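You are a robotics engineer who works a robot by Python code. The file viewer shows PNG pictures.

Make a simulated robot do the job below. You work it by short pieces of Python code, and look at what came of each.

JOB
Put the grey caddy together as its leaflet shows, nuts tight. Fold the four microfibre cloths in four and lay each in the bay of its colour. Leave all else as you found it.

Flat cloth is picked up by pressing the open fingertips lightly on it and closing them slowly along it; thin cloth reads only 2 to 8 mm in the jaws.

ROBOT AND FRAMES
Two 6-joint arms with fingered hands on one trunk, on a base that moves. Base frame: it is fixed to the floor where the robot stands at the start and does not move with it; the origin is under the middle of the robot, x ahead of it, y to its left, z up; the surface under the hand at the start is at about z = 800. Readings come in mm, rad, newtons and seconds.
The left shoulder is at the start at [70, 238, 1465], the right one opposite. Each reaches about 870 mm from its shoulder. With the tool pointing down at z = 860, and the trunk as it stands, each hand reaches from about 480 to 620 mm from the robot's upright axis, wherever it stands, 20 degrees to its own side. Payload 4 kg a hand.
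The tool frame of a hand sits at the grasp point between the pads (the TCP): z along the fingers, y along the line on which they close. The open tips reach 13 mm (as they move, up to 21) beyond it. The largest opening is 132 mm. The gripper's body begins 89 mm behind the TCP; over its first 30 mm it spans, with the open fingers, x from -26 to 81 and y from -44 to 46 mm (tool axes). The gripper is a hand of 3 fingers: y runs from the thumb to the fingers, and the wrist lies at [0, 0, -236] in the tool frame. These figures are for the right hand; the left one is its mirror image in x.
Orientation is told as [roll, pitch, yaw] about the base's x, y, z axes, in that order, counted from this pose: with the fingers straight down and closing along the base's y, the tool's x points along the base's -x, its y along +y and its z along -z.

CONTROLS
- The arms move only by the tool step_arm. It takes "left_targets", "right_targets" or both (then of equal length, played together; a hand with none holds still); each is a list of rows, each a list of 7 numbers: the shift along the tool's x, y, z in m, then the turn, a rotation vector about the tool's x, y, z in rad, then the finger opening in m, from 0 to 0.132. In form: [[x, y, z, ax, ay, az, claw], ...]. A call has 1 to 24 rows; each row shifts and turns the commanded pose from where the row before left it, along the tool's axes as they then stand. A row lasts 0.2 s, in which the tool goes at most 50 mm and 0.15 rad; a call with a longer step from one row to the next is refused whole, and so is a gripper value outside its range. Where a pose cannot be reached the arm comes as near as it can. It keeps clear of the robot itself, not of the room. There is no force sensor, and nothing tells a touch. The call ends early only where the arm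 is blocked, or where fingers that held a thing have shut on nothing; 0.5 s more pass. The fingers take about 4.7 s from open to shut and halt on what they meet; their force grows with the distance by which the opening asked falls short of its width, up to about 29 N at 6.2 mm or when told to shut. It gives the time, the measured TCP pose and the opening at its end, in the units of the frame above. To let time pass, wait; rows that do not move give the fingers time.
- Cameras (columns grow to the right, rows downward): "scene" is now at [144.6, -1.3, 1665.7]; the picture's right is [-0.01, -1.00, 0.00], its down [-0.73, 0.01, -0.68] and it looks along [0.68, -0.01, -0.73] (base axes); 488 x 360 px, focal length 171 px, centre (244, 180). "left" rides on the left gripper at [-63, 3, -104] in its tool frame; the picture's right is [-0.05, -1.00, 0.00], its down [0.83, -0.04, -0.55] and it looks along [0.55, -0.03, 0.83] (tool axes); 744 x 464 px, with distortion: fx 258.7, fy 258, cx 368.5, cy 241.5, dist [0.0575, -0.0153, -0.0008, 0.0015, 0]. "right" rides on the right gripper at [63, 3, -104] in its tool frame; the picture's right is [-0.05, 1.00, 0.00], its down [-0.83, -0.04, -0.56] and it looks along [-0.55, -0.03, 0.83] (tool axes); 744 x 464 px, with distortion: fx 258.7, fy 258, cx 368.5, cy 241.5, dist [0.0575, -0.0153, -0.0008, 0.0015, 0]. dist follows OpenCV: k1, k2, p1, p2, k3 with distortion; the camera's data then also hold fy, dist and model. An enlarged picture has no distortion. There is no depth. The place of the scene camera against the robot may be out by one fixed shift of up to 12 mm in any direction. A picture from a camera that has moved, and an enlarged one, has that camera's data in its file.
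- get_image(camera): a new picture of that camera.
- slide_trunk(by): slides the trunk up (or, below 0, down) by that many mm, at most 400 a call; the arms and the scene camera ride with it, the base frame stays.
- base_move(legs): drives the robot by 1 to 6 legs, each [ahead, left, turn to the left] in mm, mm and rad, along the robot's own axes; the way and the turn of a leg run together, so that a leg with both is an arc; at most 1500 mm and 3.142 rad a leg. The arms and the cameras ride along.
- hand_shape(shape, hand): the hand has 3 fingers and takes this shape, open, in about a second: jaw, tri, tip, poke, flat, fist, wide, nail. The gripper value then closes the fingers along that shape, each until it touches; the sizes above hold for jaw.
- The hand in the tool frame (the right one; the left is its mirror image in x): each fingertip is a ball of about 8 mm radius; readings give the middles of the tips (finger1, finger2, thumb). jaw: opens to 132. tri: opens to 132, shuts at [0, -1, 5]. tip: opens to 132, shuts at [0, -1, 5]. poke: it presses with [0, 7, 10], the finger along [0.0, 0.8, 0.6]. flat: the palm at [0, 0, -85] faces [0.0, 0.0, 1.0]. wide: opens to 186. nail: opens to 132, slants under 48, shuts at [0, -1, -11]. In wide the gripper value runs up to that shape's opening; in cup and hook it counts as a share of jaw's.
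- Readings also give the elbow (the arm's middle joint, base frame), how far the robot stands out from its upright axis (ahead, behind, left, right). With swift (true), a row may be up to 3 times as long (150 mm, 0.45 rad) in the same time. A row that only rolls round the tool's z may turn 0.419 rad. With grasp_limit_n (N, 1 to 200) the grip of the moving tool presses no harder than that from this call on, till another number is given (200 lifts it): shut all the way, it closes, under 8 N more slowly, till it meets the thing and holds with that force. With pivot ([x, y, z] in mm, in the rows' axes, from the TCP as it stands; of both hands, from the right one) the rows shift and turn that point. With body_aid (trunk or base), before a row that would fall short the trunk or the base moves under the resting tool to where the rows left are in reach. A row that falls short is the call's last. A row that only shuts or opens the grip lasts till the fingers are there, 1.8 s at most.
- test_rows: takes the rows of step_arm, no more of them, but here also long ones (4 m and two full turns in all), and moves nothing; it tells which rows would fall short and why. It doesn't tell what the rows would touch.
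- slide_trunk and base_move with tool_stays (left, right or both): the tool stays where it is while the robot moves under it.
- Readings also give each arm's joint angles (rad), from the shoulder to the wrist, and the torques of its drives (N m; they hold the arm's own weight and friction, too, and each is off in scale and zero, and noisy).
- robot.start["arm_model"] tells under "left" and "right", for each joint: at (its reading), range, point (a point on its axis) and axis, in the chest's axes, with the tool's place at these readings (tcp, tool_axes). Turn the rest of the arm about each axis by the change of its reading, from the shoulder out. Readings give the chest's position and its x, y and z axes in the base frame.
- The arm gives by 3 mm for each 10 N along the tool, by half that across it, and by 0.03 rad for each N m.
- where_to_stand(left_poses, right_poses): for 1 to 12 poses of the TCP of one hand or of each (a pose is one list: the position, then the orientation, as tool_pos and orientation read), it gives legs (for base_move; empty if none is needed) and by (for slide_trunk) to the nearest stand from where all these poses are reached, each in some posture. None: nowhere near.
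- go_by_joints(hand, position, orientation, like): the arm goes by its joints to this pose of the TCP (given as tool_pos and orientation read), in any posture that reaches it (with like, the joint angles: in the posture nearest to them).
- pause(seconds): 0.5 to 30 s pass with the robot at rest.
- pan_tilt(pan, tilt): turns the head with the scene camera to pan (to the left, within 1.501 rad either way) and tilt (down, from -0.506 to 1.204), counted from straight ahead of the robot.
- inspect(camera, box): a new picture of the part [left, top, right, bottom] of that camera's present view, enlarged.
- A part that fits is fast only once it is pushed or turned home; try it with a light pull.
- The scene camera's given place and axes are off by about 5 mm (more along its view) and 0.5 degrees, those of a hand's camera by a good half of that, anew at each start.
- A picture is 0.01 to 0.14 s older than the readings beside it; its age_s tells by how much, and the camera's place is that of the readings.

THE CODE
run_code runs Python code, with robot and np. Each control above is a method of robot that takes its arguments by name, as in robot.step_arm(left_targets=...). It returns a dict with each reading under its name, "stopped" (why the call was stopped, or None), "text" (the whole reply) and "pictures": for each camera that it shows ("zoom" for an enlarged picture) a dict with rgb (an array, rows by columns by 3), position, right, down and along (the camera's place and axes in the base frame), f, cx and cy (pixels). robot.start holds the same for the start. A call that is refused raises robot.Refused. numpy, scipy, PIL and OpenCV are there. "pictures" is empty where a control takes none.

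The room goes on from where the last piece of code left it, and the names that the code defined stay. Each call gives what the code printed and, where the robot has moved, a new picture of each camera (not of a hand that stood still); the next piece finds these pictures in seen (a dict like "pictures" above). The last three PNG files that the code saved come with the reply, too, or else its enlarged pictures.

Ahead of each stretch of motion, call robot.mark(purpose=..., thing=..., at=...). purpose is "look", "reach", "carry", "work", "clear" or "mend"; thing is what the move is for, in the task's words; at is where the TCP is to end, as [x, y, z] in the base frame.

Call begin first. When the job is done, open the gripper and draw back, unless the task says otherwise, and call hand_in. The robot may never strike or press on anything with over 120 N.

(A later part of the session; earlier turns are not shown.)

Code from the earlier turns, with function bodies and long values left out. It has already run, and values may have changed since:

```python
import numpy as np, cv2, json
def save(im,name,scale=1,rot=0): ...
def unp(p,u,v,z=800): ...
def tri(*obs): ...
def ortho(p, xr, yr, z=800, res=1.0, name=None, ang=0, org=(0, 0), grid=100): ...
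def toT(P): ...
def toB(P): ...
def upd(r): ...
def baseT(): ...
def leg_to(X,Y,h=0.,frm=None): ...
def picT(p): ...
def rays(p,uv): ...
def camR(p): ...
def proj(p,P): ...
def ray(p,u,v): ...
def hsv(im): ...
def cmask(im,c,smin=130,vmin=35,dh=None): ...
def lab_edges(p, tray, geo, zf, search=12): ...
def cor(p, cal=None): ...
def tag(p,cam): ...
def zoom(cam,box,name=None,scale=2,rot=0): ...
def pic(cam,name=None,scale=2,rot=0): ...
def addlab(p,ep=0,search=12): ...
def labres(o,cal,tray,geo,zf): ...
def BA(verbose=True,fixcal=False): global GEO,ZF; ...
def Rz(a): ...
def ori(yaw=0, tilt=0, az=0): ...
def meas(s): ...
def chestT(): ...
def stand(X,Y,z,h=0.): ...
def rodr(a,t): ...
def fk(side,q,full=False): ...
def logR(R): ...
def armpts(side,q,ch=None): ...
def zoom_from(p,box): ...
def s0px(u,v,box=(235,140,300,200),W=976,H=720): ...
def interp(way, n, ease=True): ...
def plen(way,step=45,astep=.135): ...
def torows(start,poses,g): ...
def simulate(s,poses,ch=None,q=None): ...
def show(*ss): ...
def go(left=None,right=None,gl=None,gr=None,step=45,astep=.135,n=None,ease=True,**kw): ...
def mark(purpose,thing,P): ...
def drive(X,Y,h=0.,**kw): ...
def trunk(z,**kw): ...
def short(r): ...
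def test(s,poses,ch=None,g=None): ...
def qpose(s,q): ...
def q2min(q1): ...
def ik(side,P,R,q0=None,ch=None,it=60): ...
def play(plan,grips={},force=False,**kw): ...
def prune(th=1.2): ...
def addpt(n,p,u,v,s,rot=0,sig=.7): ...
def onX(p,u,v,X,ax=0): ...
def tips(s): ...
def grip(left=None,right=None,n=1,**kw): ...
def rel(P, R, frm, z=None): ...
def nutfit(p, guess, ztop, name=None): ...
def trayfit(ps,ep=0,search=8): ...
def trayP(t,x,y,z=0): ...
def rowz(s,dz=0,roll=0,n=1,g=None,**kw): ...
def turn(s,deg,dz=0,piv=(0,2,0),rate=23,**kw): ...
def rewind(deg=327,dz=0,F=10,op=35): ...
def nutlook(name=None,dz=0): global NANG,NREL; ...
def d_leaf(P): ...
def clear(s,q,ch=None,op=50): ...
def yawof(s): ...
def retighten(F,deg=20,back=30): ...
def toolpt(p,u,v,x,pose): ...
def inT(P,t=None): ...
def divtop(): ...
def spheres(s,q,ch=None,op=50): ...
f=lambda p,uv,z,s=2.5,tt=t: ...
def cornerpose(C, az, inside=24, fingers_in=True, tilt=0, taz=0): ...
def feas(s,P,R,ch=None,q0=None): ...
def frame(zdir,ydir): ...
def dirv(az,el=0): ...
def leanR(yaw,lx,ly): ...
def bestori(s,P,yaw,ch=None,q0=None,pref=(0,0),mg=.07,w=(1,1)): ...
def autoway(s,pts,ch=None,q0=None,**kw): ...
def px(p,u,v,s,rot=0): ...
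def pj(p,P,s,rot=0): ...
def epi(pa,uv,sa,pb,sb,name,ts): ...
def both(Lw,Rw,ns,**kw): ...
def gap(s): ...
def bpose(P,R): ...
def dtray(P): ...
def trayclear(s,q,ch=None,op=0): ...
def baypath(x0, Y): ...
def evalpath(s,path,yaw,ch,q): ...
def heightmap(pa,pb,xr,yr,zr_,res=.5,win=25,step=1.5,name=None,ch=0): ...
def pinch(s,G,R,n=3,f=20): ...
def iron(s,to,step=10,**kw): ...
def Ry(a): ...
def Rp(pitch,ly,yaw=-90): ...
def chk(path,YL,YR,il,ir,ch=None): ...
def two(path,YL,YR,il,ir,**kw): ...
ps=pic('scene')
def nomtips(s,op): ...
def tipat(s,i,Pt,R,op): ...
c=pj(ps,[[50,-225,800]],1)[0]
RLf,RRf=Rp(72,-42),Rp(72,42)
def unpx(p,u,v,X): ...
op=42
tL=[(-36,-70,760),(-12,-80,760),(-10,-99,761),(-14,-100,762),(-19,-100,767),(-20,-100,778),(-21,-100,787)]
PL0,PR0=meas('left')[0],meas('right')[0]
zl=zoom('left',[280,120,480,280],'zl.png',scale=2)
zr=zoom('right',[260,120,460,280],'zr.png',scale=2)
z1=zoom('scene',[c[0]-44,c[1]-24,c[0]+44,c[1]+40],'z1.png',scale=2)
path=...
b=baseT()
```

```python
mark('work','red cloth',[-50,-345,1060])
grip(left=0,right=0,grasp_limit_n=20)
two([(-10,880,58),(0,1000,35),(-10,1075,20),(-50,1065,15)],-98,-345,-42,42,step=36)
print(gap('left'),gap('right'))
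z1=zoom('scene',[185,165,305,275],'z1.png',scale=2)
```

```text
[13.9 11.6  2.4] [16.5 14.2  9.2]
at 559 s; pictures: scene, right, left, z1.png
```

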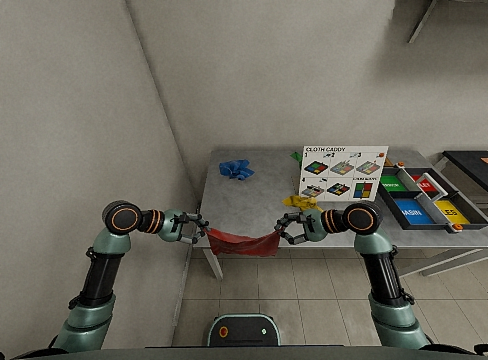

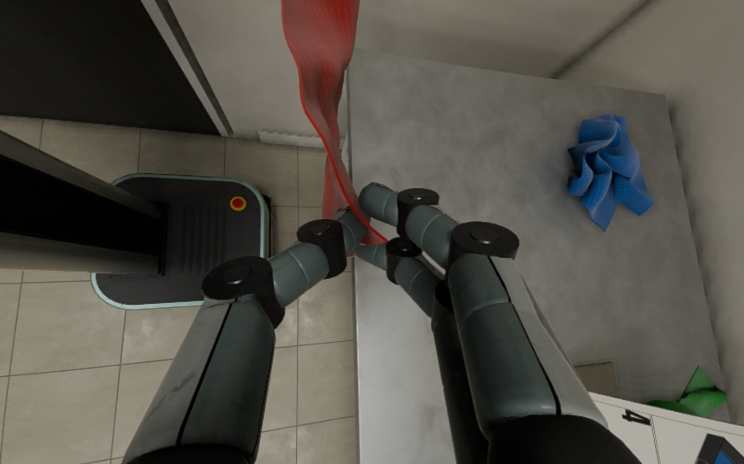

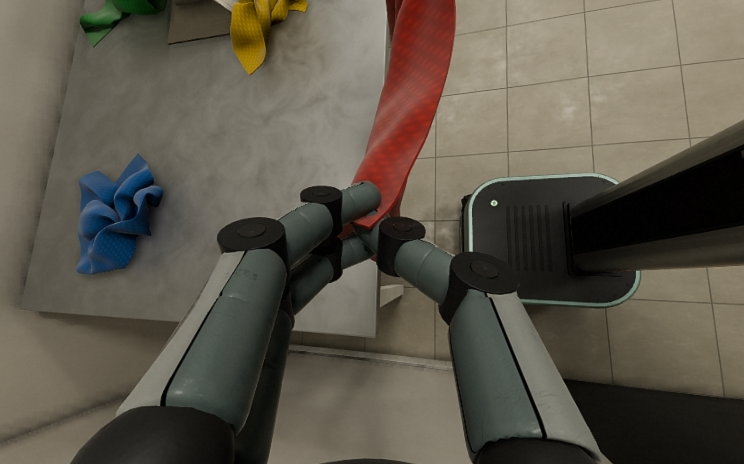

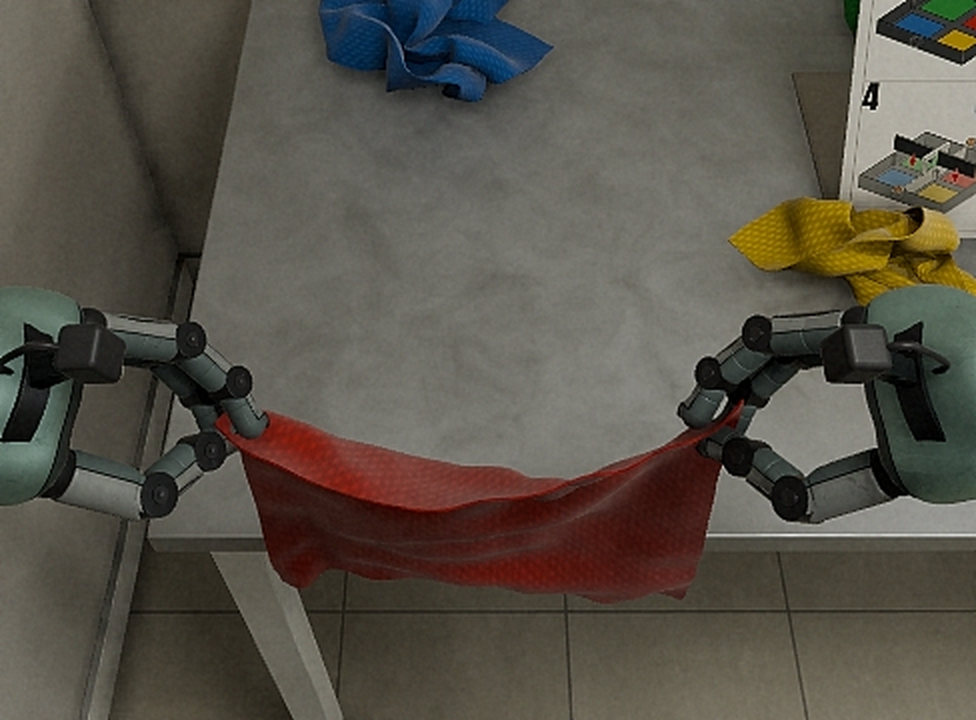

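```python
mark('work','red cloth',[180,-348,932])
two([(-55,1005,15),(0,985,15),(70,975,20),(130,958,25),(180,932,30)],-96,-348,-42,42,step=28)
print(gap('left'),gap('right'))
c=pj(ps,[[100,-225,830]],1)[0]
z1=zoom('scene',[c[0]-52,c[1]-38,c[0]+52,c[1]+40],'z1.png',scale=2)
```

```text
[13.9 11.6  2.4] [16.5 14.2  9.2]
at 563 s; pictures: scene, right, left, z1.png
```

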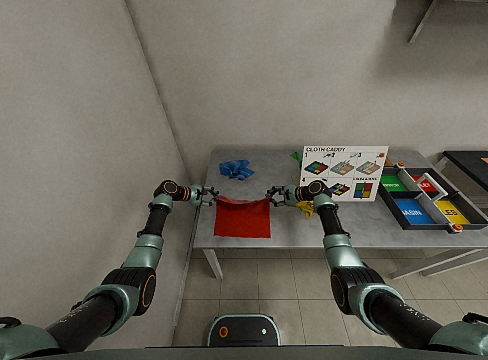

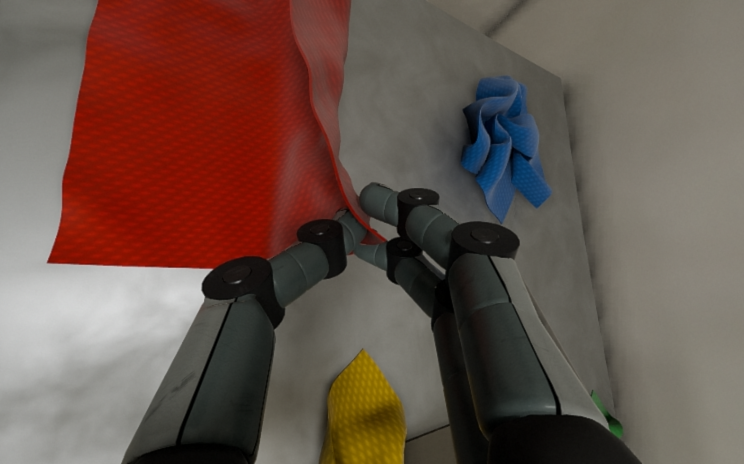

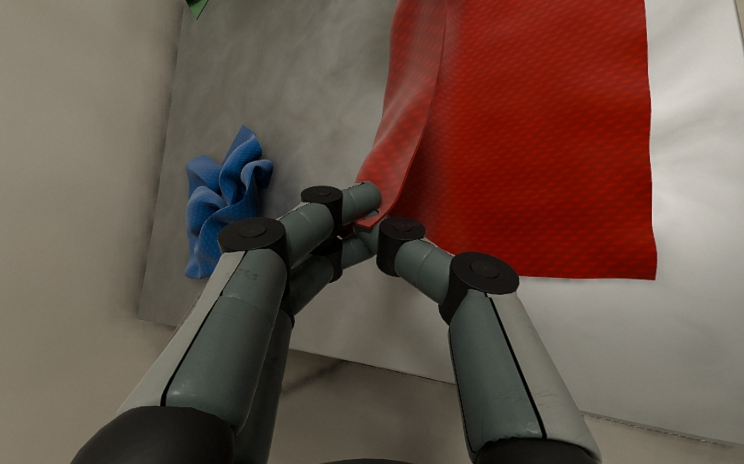

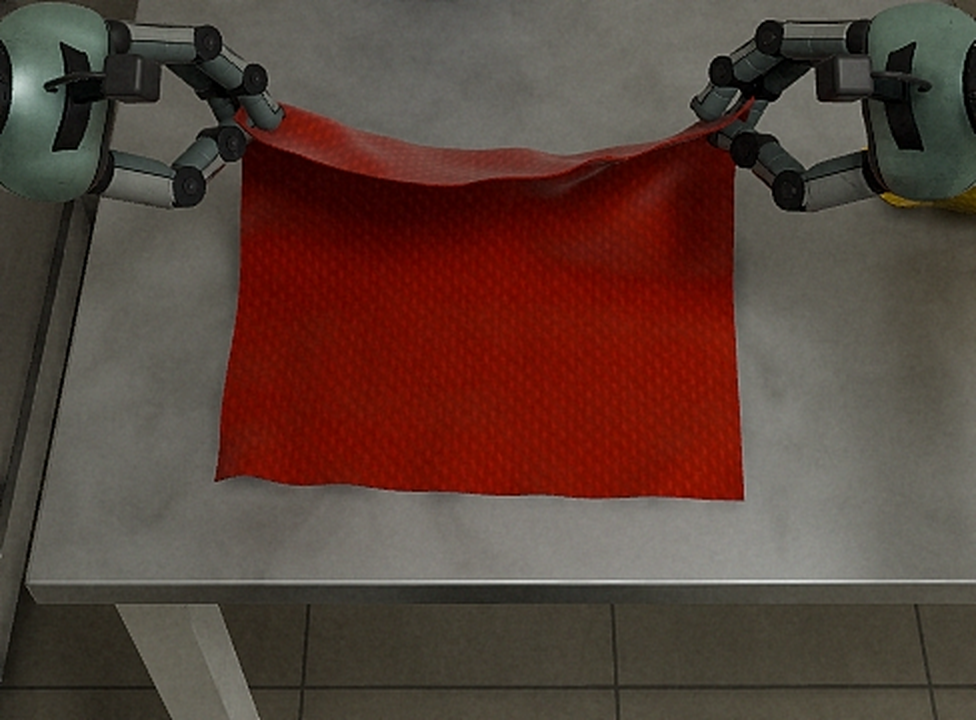

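```python
pr=pic('right');pl=pic('left')
print(tri(px(z1,215,481,2),(pl,656,279)),tri(px(z1,745,499,2),(pr,47,263)))
print('tips',tri(px(z1,236,115,2),(pl,354,224)),tri(px(z1,754,99,2),(pr,388,241)));show()
print('mid hem',tri(px(z1,450,184,2),(pl,447,20)))
```

```text
(array([ 46.2, -79.1, 799.5]), [0.3, 0.3]) (array([  34.2, -351.4,  804.7]), [0.0, 0.0])
tips (array([179.6, -93.8, 940.8]), [2.8, 2.8]) (array([ 181.1, -354.3,  948.5]), [0.7, 0.7])
left [179.8 -96.1 932.5] rpy [  37.7  -35.4 -114.3] grip 0.0 q [0.38, 0.1, 1.19, 0.91, -1.22, -0.4]
right [ 180.5 -346.5  931.4] rpy [ 37.9  35.6 -65.6] grip 0.0 q [0.38, 0.1, 1.2, 0.91, -1.21, -0.39]
mid hem (array([ 150.1, -201.1,  916.2]), [0.8, 0.8])
at 566 s; pictures: none, as the robot has not moved
```

```python
mark('work','red cloth',[50,-345,827])
pa=[(165,915,35),(125,886,42),(85,852,52),(57,829,58)]
go(left=[([X+6*(k+1)/4,-96+11*min(1,(k+1)/3),z],Rp(p,-42)) for k,(X,z,p) in enumerate(pa)],right=[([X-6*(k+1)/4,-346,z],Rp(p,42)) for k,(X,z,p) in enumerate(pa)],step=24)
show();print(gap('left'),gap('right'))
c=pj(ps,[[100,-215,810]],1)[0]
z1=zoom('scene',[c[0]-44,c[1]-32,c[0]+44,c[1]+32],'z1.png',scale=2)
pr=pic('right','r.png');pl=pic('left','l.png')
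```

```text
left [ 63.  -85.5 828.3] rpy [  65.5  -20.8 -127.3] grip 0.0 q [-0.06, 0.13, 1.19, 1.57, -0.79, -1.41]
right [  50.1 -346.   828.1] rpy [ 64.9  21.1 -52.8] grip 0.0 q [-0.11, 0.1, 1.25, 1.52, -0.77, -1.37]
[13.9 11.6  2.4] [18.2 14.2 10.2]
at 568 s; pictures: scene, right, left, z1.png, r.png, l.png
```

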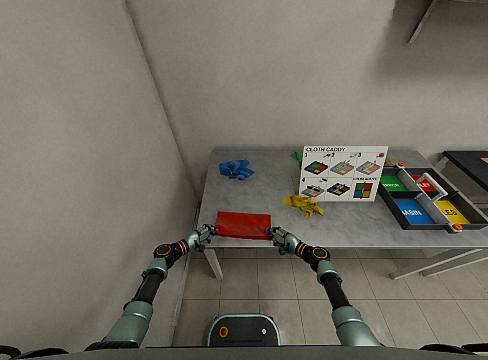

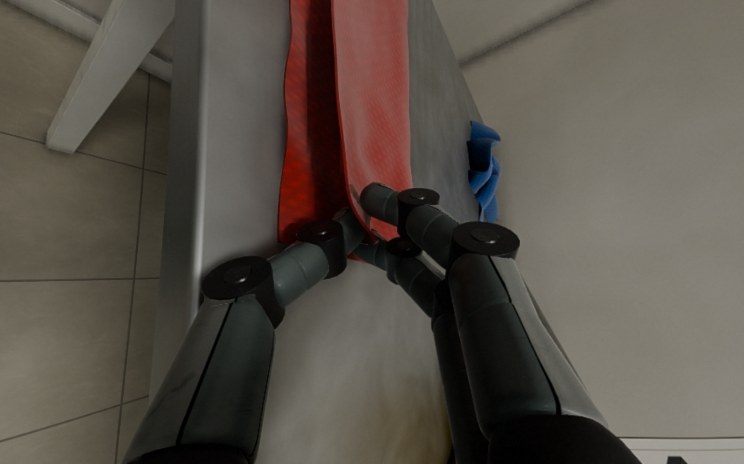

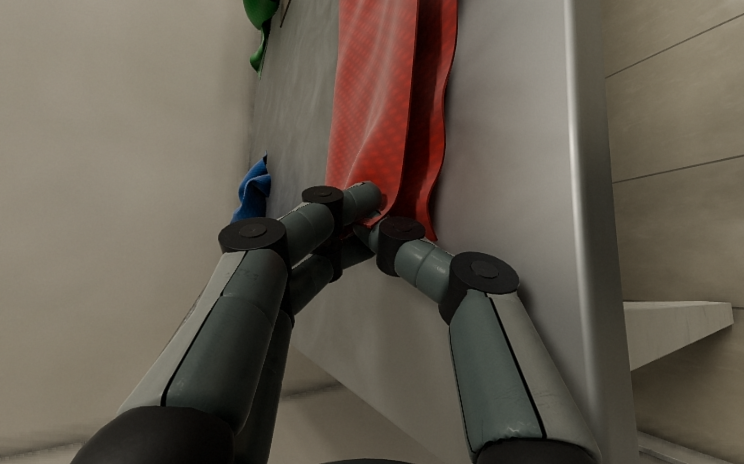

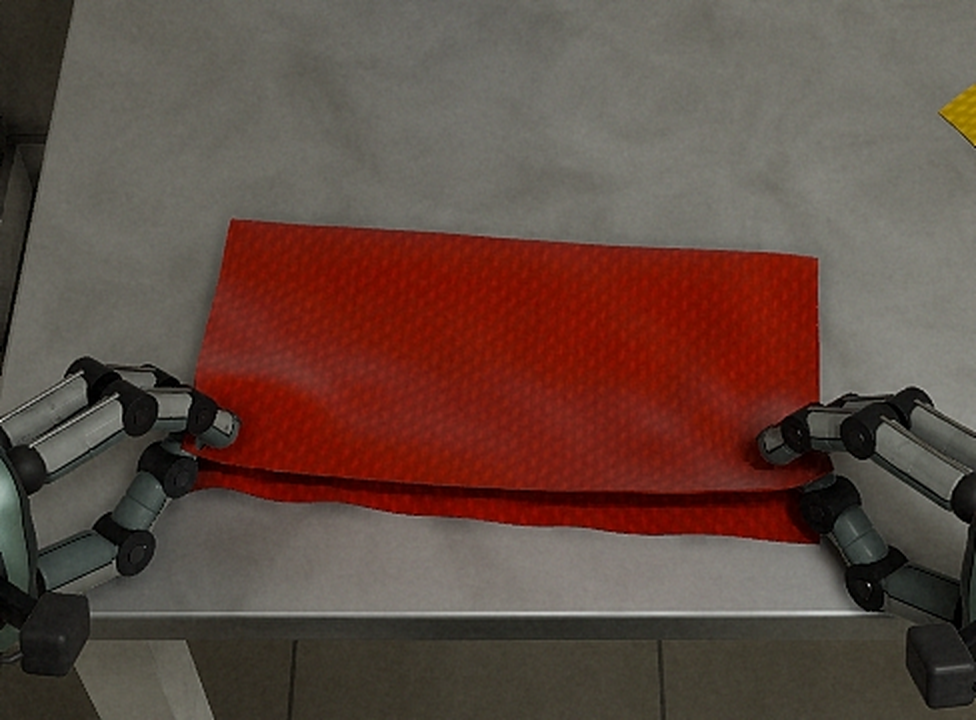

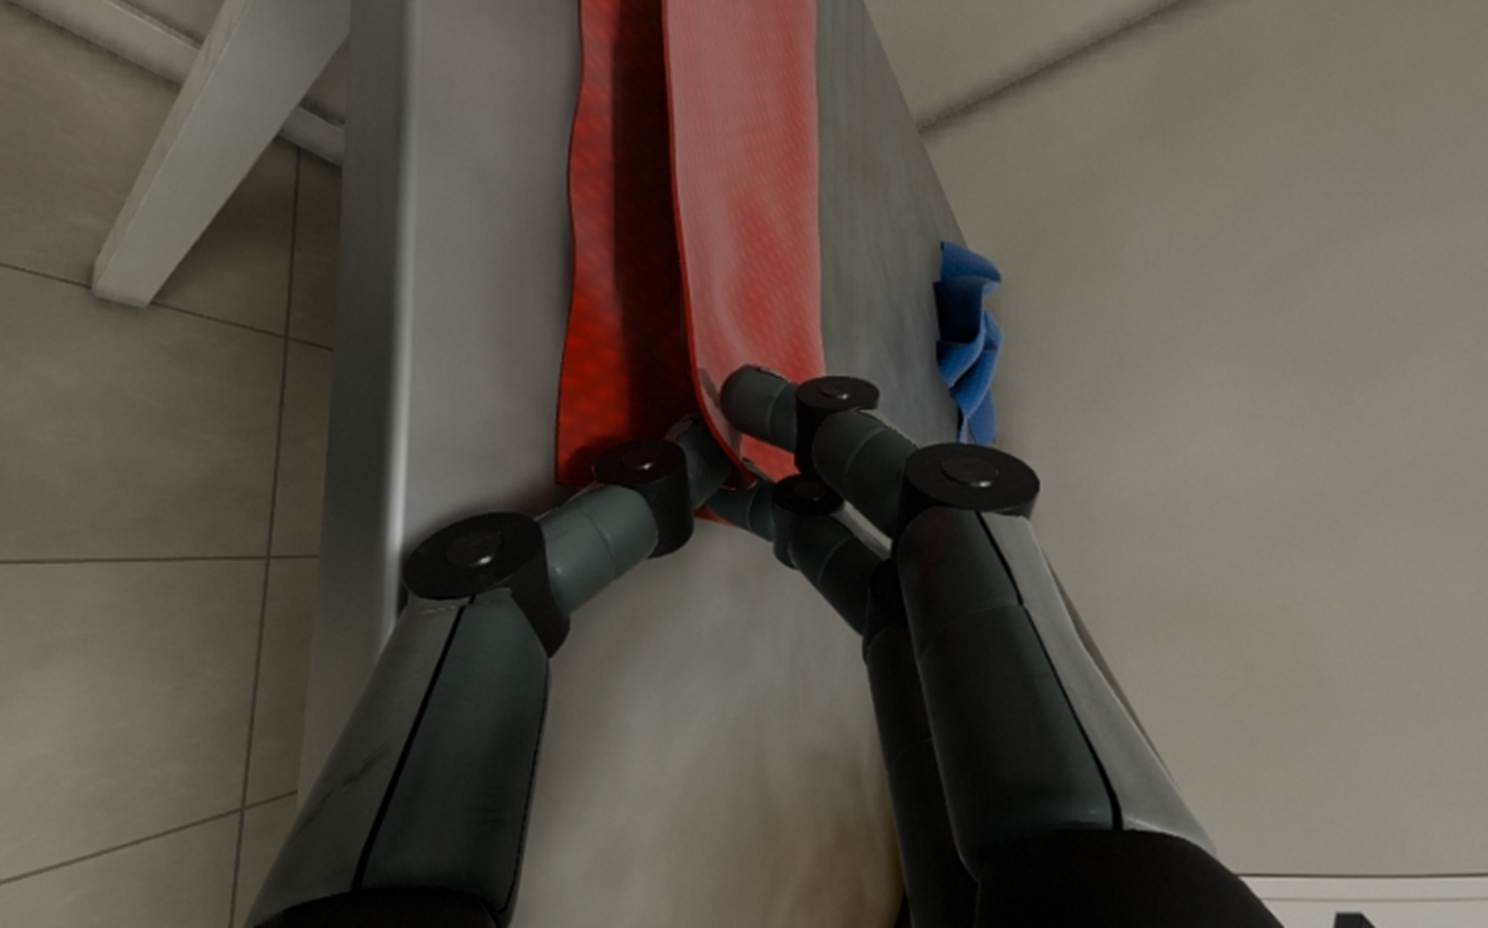

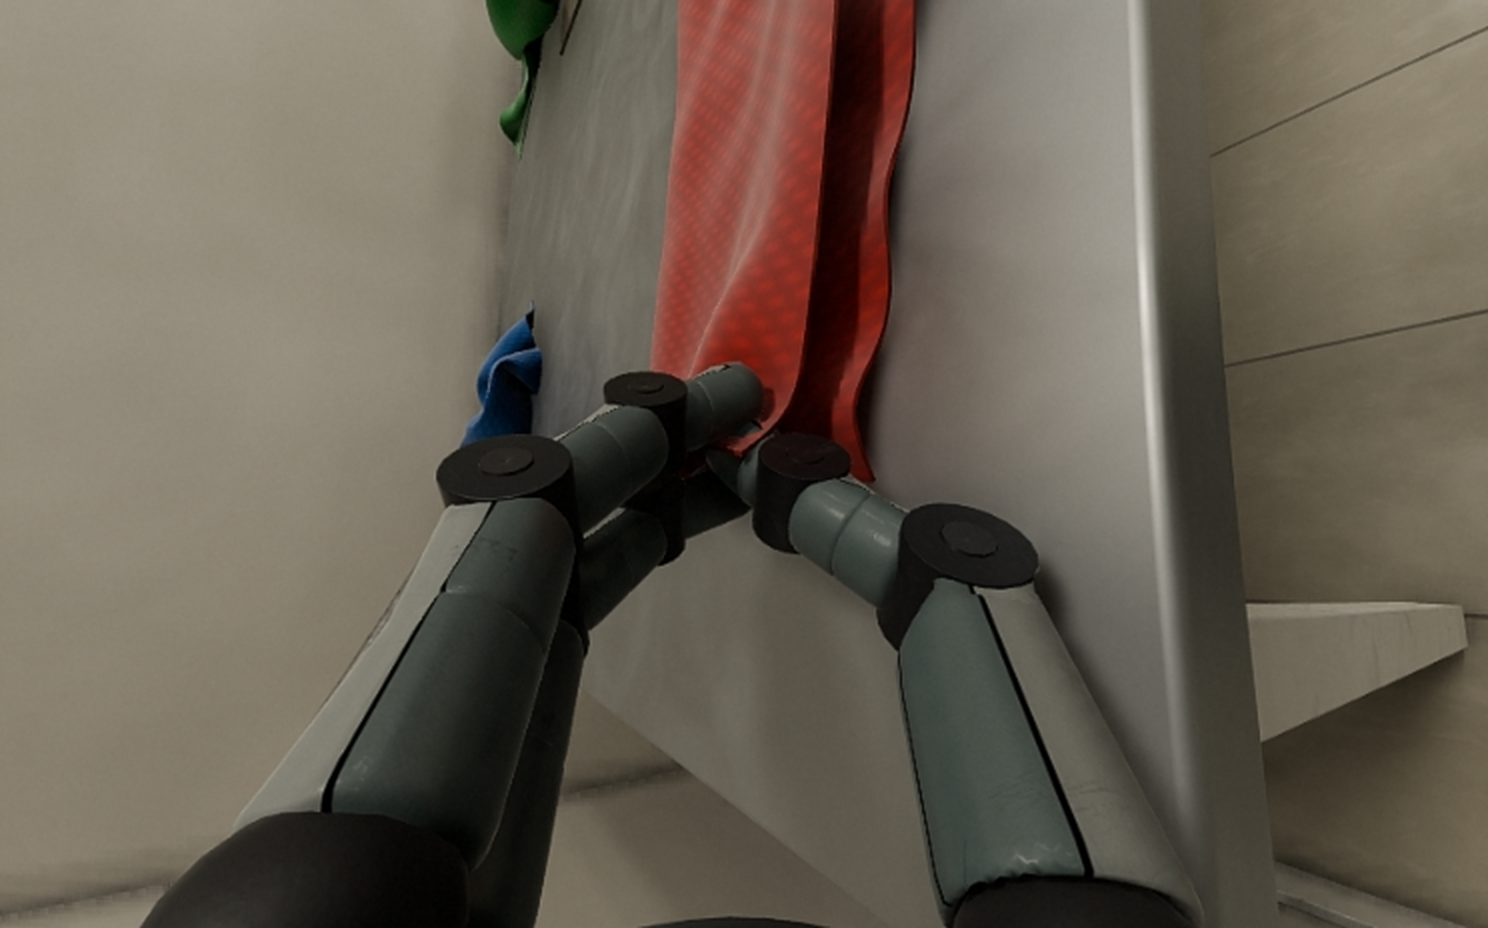

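```python
def edge3(pa,uva,pb,pts):
    # point on pa's ray nearest to a polyline seen in pb
    o,d=ray(*px(pa,*uva,2));best=None
    pts=np.array(pts,float);S=np.concatenate([np.linspace(pts[i],pts[i+1],60) for i in range(len(pts)-1)])
    ts=np.arange(300,1200,.5) if np.linalg.norm(o-[100,-220,810])>450 else np.arange(40,500,.5)
    W=pj(pb,o+ts[:,None]*d,2);D=np.linalg.norm(W[:,None]-S[None],axis=2).min(1);k=D.argmin();return np.round(o+ts[k]*d,1),round(D[k],1)
print(edge3(z1,(300,474),pl,[(795,390),(815,240),(826,100),(832,0)]),edge3(z1,(700,493),pr,[(696,390),(682,240),(670,100),(665,0)]))
print(unp(*px(z1,300,503,2),802),unp(*px(z1,700,535,2),802),unp(*px(z1,232,220,2),806),unp(*px(z1,818,258,2),806))
```

```text
(array([  43.8, -132.2,  823.8]), np.float64(0.5)) (array([  32.6, -299.1,  830.3]), np.float64(0.5))
[  40.6 -130.6  802. ] [  26.5 -300.7  802. ] [177.5 -88.3 806. ] [ 156.9 -363.9  806. ]
at 568 s; pictures: none, as the robot has not moved
```

```python
mark('clear','red cloth',[25,-385,860])
PL0,PR0=meas('left')[0],meas('right')[0]
go(left=[(PL0+[-2,0,5],Rp(54,-42))],right=[(PR0+[-3,0,5],Rp(54,42))],n=3,gl=[6,11,16],gr=[6,11,16])
go(left=[(PL0+[-14,22,8],Rp(50,-42)),(PL0+[-15,30,40],Rp(40,-40))],right=[(PR0+[-14,-22,8],Rp(50,42)),(PR0+[-15,-30,40],Rp(40,40))],n=4,gl=20,gr=20)
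z1=zoom('scene',[c[0]-44,c[1]-32,c[0]+44,c[1]+32],'z1.png',scale=2)
```

```text
at 571 s; pictures: scene, right, left, z1.png
```

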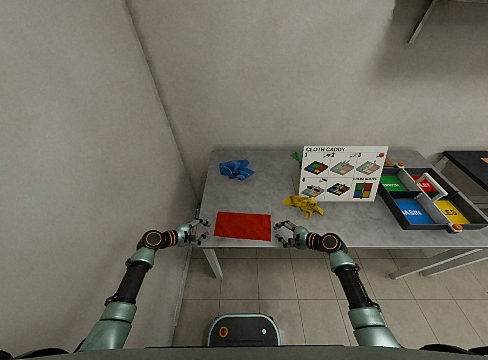

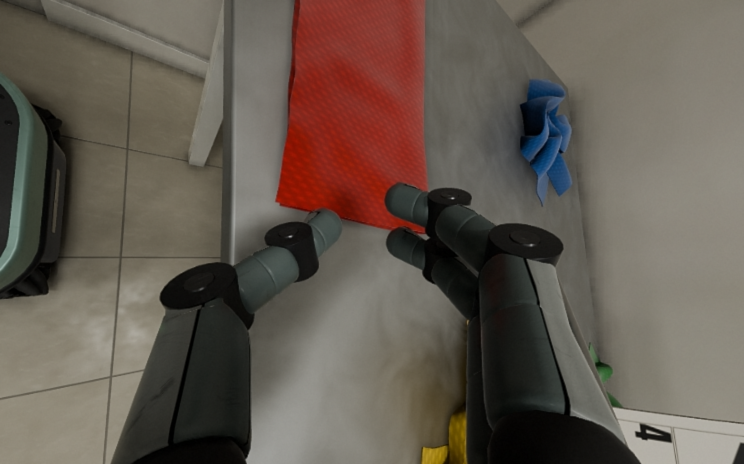

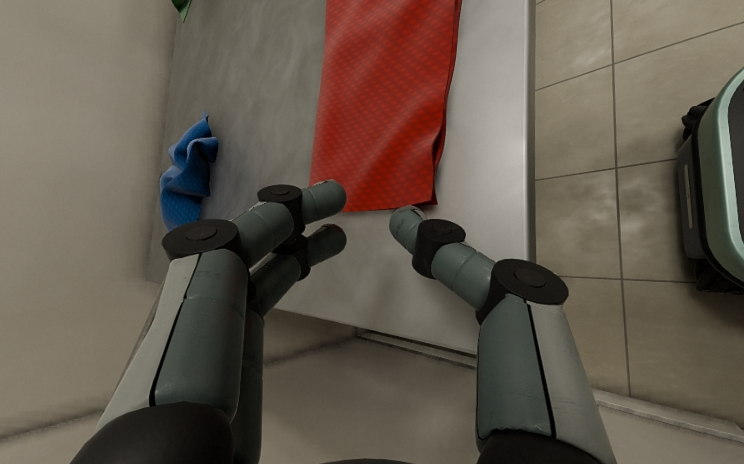

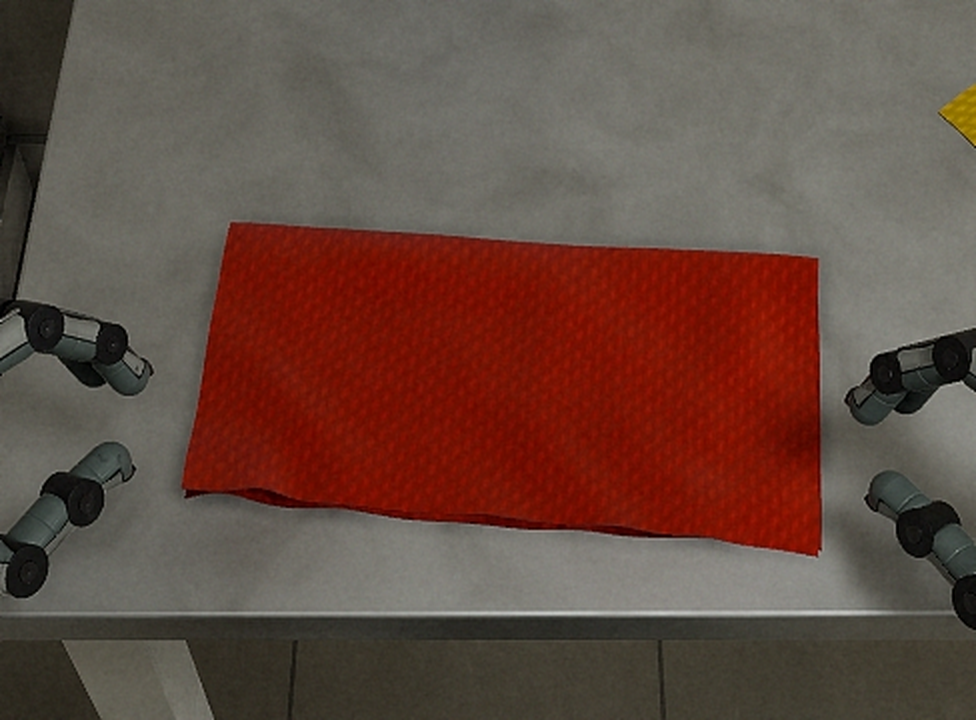

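```python
Q=np.array([unp(*px(z1,*uv,2),805) for uv in[(184,492),(820,553),(818,258),(231,223)]]);print(Q)
def turnplan(C0,a0,C1,a1,uvL,uvR,zc,op=32,pitch=18,lean=(-44,44),n=14):
    # a: azimuth of the u axis (deg); v is u turned by +90 deg
    out={'left':[],'right':[]}
    v=np.ones(n);v[0]=.6;v[-1]=.5;ts=np.r_[0,np.cumsum(v)/v.sum()]
    for t in ts:
        C=np.array(C0[:2])*(1-t)+np.array(C1[:2])*t;a=a0*(1-t)+a1*t;u=dirv(a)[:2];w=dirv(a+90)[:2]
        for s,uv,l in(('left',uvL,lean[0]),('right',uvR,lean[1])):
            R=Rp(pitch,l);out[s].append((tipat(s,2,np.r_[C+u*uv[0]+w*uv[1],zc],R,op),R))
    return out
C0=Q.mean(0);ax=(Q[1]+Q[2]-Q[0]-Q[3])/2;a0=np.degrees(np.arctan2(ax[1],ax[0]));Ln=np.linalg.norm(ax);print(C0,a0,Ln)
b=baseT()
tp=turnplan(C0,a0,[-34+Ln/2,b[1]],-180,(-75,-35),(75,35),811.5)
for s in tp: print(s,[round(feas(s,P,R)[0],2) for P,R in tp[s]][::2],tp[s][0][0],tp[s][-1][0])
```

```text
[[  44.1  -80.9  805. ]
 [  17.3 -350.2  805. ]
 [ 157.3 -364.2  805. ]
 [ 176.4  -87.8  805. ]]
[  98.8 -220.8  805. ] -94.79482784628918 273.80101462659263
left [0.18, 0.2, 0.22, 0.24, -0.01, -0.13, -0.23, -0.3] [  93.  -140.3  822. ] [ 200.8 -189.9  822. ]
right [0.24, 0.23, 0.21, 0.19, 0.17, 0.15, 0.12, 0.1] [ 150.3 -301.2  822. ] [  50.8 -265.5  822. ]
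at 571 s; pictures: none, as the robot has not moved
```

```python
for chz in(1400,1350):
  for lean,uvL in [((-36,44),(-60,-40)),((-40,44),(-55,-35)),((-44,44),(-70,-35))]:
    tp=turnplan(C0,a0,[-34+Ln/2,b[1]],-180,uvL,(75,35),811.5,lean=lean,pitch=20)
    print(chz,lean,uvL,[[round(feas(s,P,R,stand(b[0],b[1],chz,b[2]))[0],2) for P,R in tp[s]][::3]+[round(feas(s,*tp[s][-1],stand(b[0],b[1],chz,b[2]))[0],2)] for s in tp])
```

```text
1400 (-36, 44) (-60, -40) [[0.11, 0.12, 0.14, 0.16, 0.17, 0.19], [0.23, 0.21, 0.18, 0.16, 0.12, 0.09]]
1400 (-40, 44) (-55, -35) [[0.12, 0.14, 0.16, 0.18, 0.2, -0.04], [0.23, 0.21, 0.18, 0.16, 0.12, 0.09]]
1400 (-44, 44) (-70, -35) [[0.18, 0.2, 0.23, -0.02, -0.18, -0.24], [0.23, 0.21, 0.18, 0.16, 0.12, 0.09]]
1350 (-36, 44) (-60, -40) [[0.1, 0.11, 0.12, 0.13, 0.13, 0.12], [0.2, 0.19, 0.18, 0.16, 0.11, 0.08]]
1350 (-40, 44) (-55, -35) [[0.12, 0.13, 0.14, 0.15, 0.15, 0.14], [0.2, 0.19, 0.18, 0.16, 0.11, 0.08]]
1350 (-44, 44) (-70, -35) [[0.18, 0.19, 0.21, 0.21, 0.21, 0.21], [0.2, 0.19, 0.18, 0.16, 0.11, 0.08]]
at 571 s; pictures: none, as the robot has not moved
```

```python
tp=turnplan(C0,a0,[-34+Ln/2,b[1]],-180,(-58,-40),(72,38),811.5,lean=(-36,44),pitch=20)
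mark('work','red cloth',tp['right'][-1][0])
go(left=[(tp['left'][0][0]+[-8,15,35],tp['left'][0][1]),(tp['left'][0][0]+[0,0,14],tp['left'][0][1])],right=[(tp['right'][0][0]+[-15,-15,35],tp['right'][0][1]),(tp['right'][0][0]+[0,0,14],tp['right'][0][1])],gl=32,gr=32)
go(left=[tp['left'][0]],right=[tp['right'][0]],n=2)
print(tips('left'),tips('right'))
play({s:tp[s][1:] for s in tp})
print(tips('left')[2],tips('right')[2])
c=pj(ps,[[80,-225,810]],1)[0]
z1=zoom('scene',[c[0]-48,c[1]-40,c[0]+48,c[1]+32],'z1.png',scale=2)
```

```text
[[ 107.6 -169.3  834.3]
 [ 111.7 -149.9  820. ]
 [  63.4 -159.2  811.9]] [[ 172.6 -286.7  835. ]
 [ 179.2 -304.3  819. ]
 [ 130.3 -296.6  811.6]]
[ 162.4 -187.5  812. ] [  29.3 -266.5  810.8]
at 576 s; pictures: scene, right, left, z1.png
```

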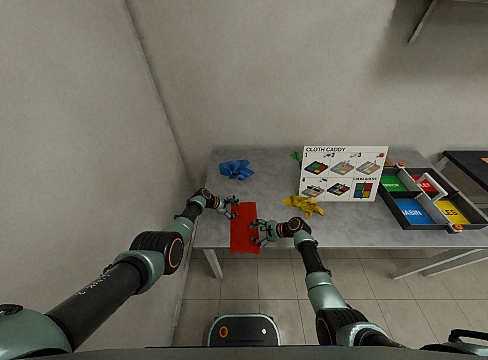

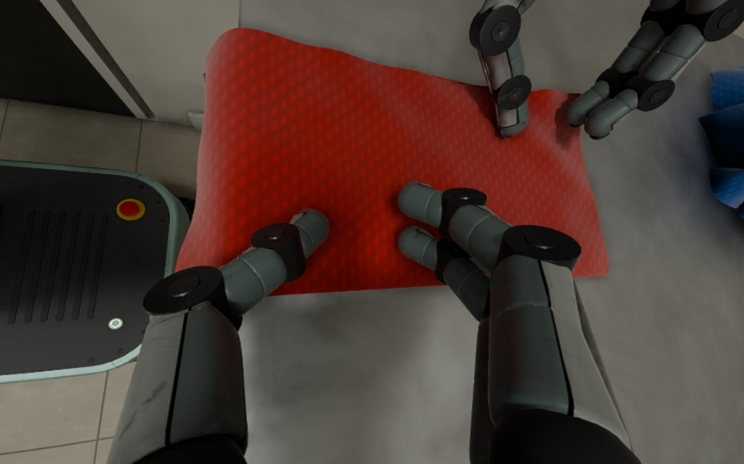

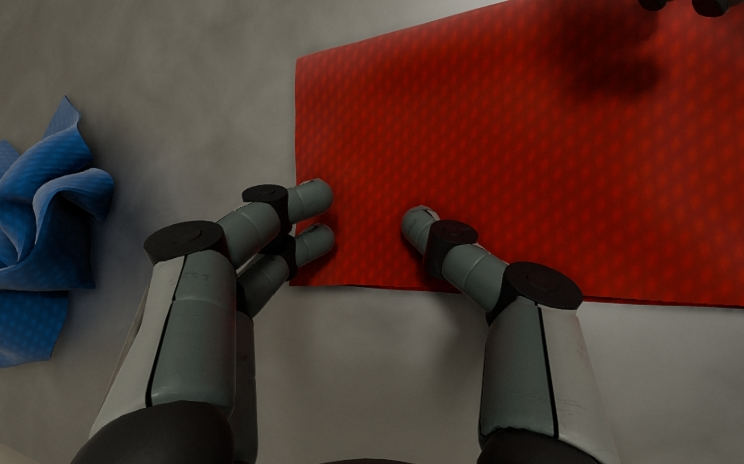

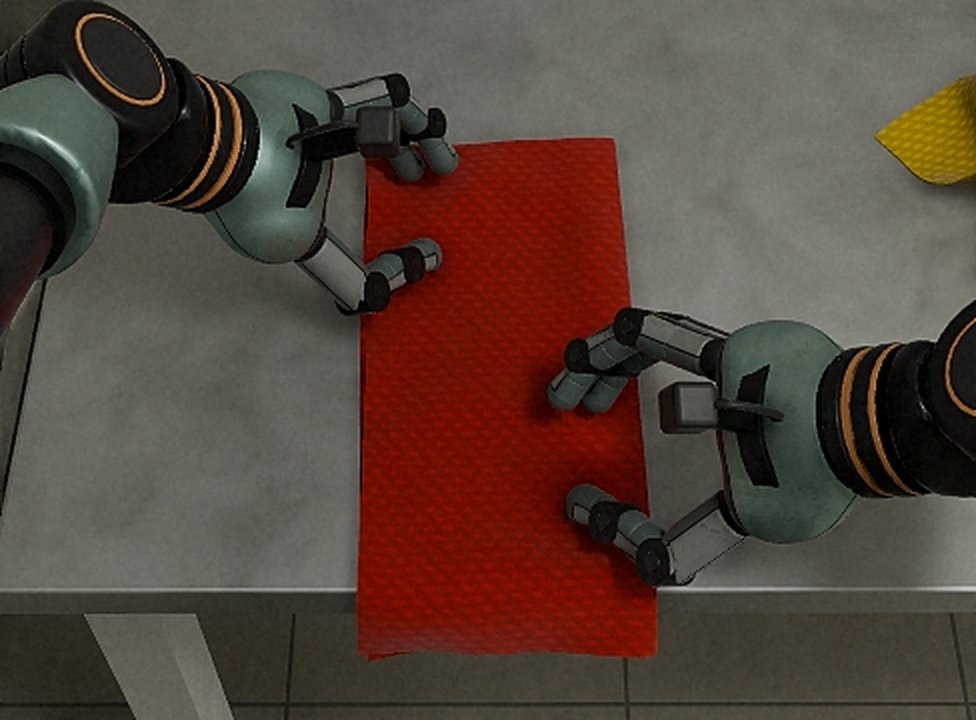

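```python
print([round(feas(s,P,R)[0],2) for s,P,R in(('left',[-20,-172,790],RLf),('right',[-20,-283,790],RRf),('left',[0,-172,790],RLf),('right',[0,-283,790],RRf))])
mark('reach','red cloth',[-66,-322,790])
PL0,PR0=meas('left')[0],meas('right')[0]
go(left=[(PL0+[-10,8,28],Rp(22,-38)),([20,-140,860],Rp(40,-42)),([-52,-132,836],Rp(58,-42)),([-66,-132,790],RLf)],right=[(PR0+[-6,-8,25],Rp(24,44)),([0,-300,850],Rp(40,43)),([-52,-320,836],Rp(58,42)),([-66,-322,790],RRf)],gl=42,gr=42)
z1=zoom('scene',[c[0]-40,c[1]-24,c[0]+40,c[1]+40],'z1.png',scale=2)
zl=zoom('left',[260,20,500,260],'zl.png',scale=2)
zr=zoom('right',[250,20,490,260],'zr.png',scale=2)
```

```text
[0.11, 0.13, 0.11, 0.13]
at 579 s; pictures: scene, right, left, z1.png, zl.png, zr.png
```

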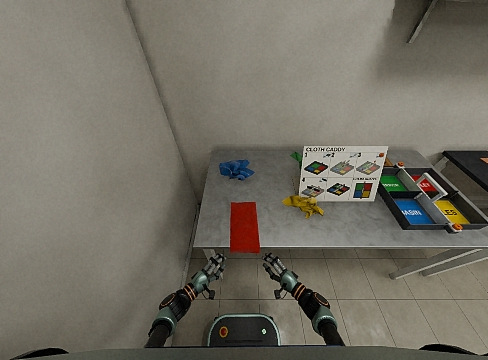

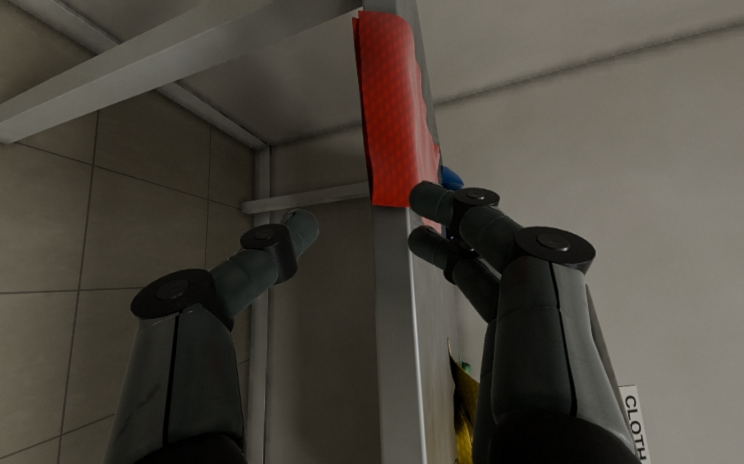

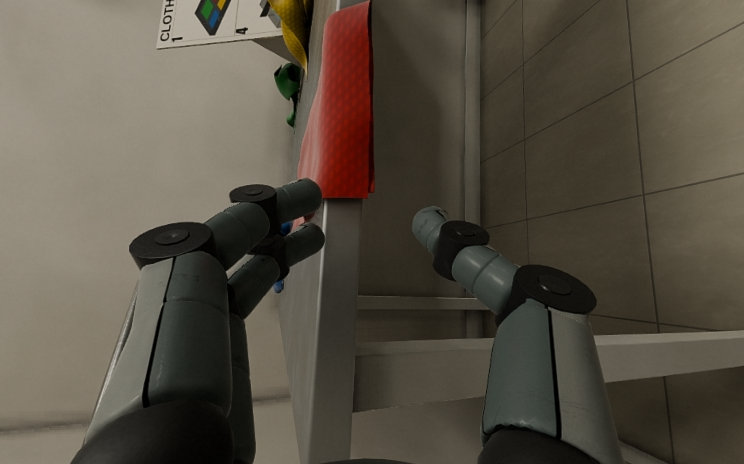

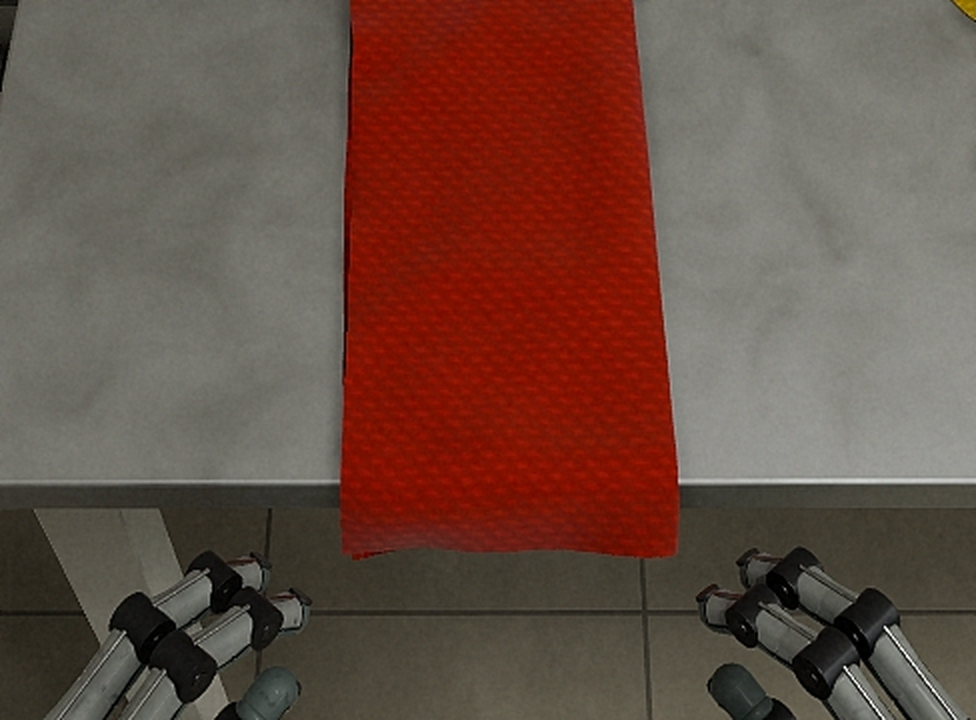

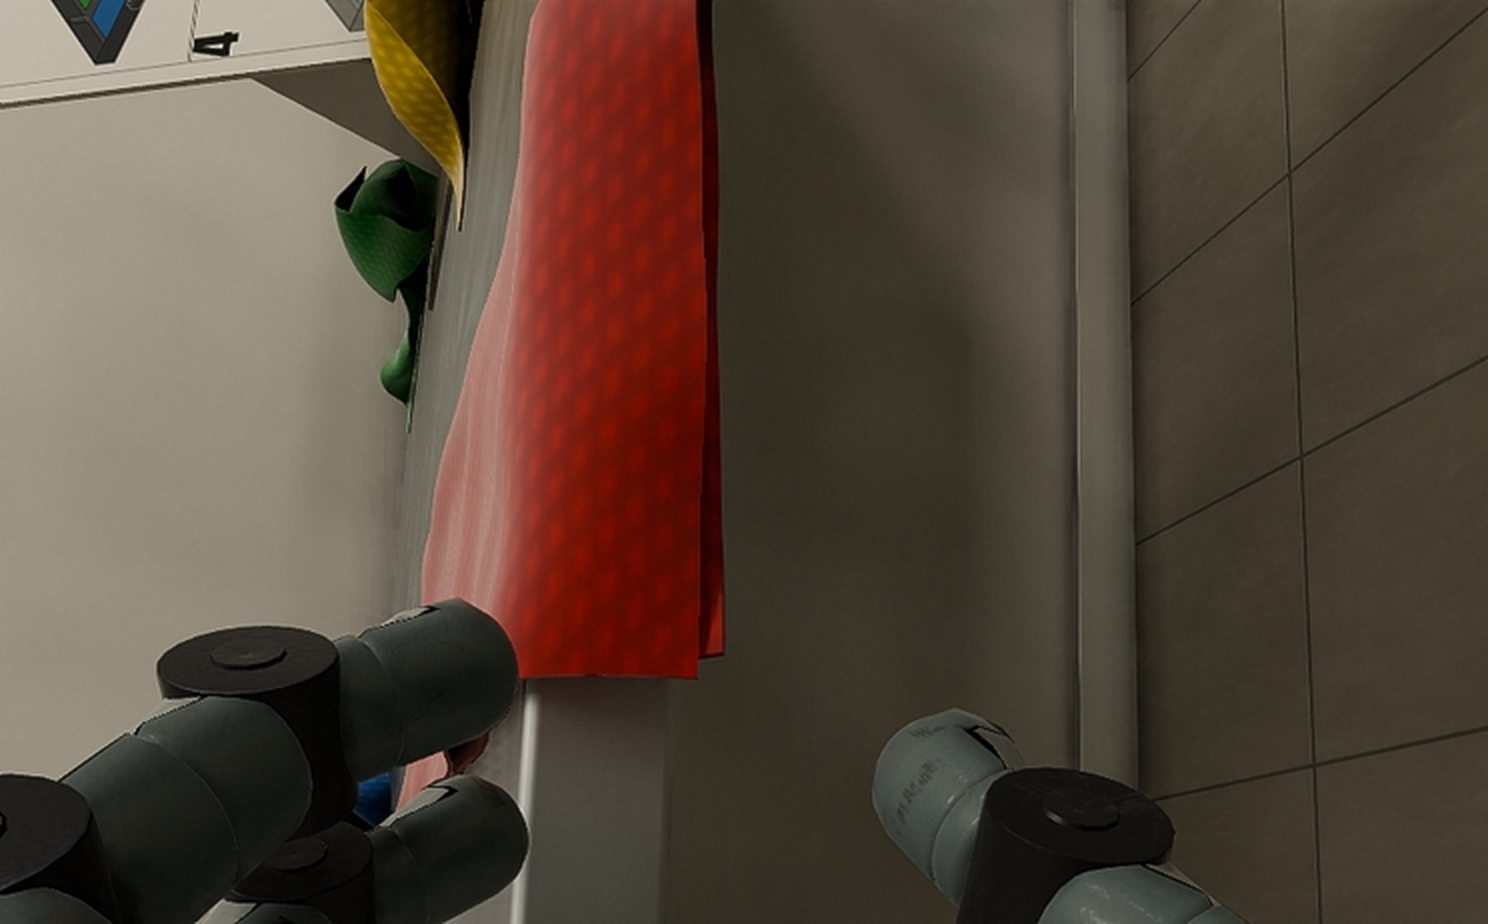

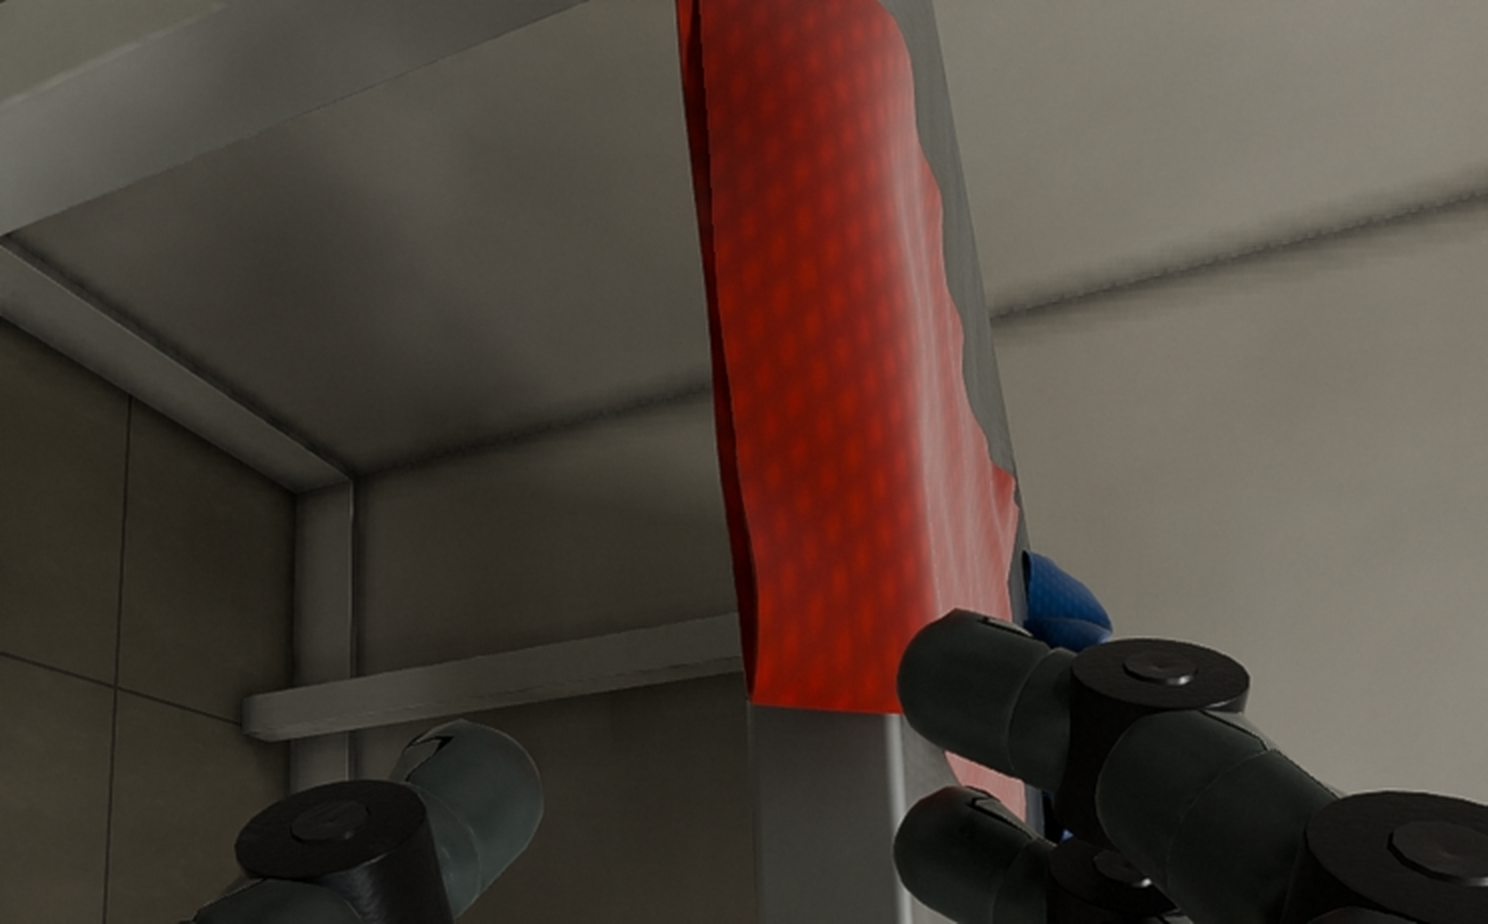

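```python
print('Ltop',tri(px(z1,343,553,2),px(zl,697,679,2)),'Llow',tri(px(z1,353,559,2),px(zl,723,654,2)),'R',tri(px(z1,676,555,2),px(zr,753,703,2)))
```

```text
Ltop (array([ -25.4, -160.1,  775.7]), [1.0, 1.0]) Llow (array([ -26.6, -164.3,  771.9]), [0.8, 0.8]) R (array([ -28.3, -297.2,  780.6]), [0.4, 0.4])
at 579 s; pictures: none, as the robot has not moved
```

```python
def scoop(YL,YR,z0=757,op=42,RL=RLf,RR=RRf):
    def pts(Y,sg): return [(-34,Y+sg*22,z0),(-13,Y+sg*4,z0),(-13,Y,z0+2),(-18.5,Y,767),(-19,Y,778),(-21,Y,787)]
    a={}
    if YL is not None: a['left']=[(tipat('left',2,p,RL,op),RL) for p in pts(YL,1)]
    if YR is not None: a['right']=[(tipat('right',2,p,RR,op),RR) for p in pts(YR,-1)]
    plan={s:interp([meas(s)]+w[:2],4,False)+w[2:4]+[w[4],w[5]] for s,w in a.items()}
    return play(plan,{s:op for s in a})
mark('reach','red cloth',[-15,-286,816])
scoop(-176,-283)
print(tips('left')[2],tips('right')[2])
z1=zoom('scene',[c[0]-40,c[1]-24,c[0]+40,c[1]+40],'z1.png',scale=2)
zl=zoom('left',[280,120,480,280],'zl.png',scale=2)
zr=zoom('right',[260,120,460,280],'zr.png',scale=2)
```

```text
[ -21.  -175.7  787.2] [ -20.8 -283.3  786.6]
at 581 s; pictures: scene, right, left, z1.png, zl.png, zr.png
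```

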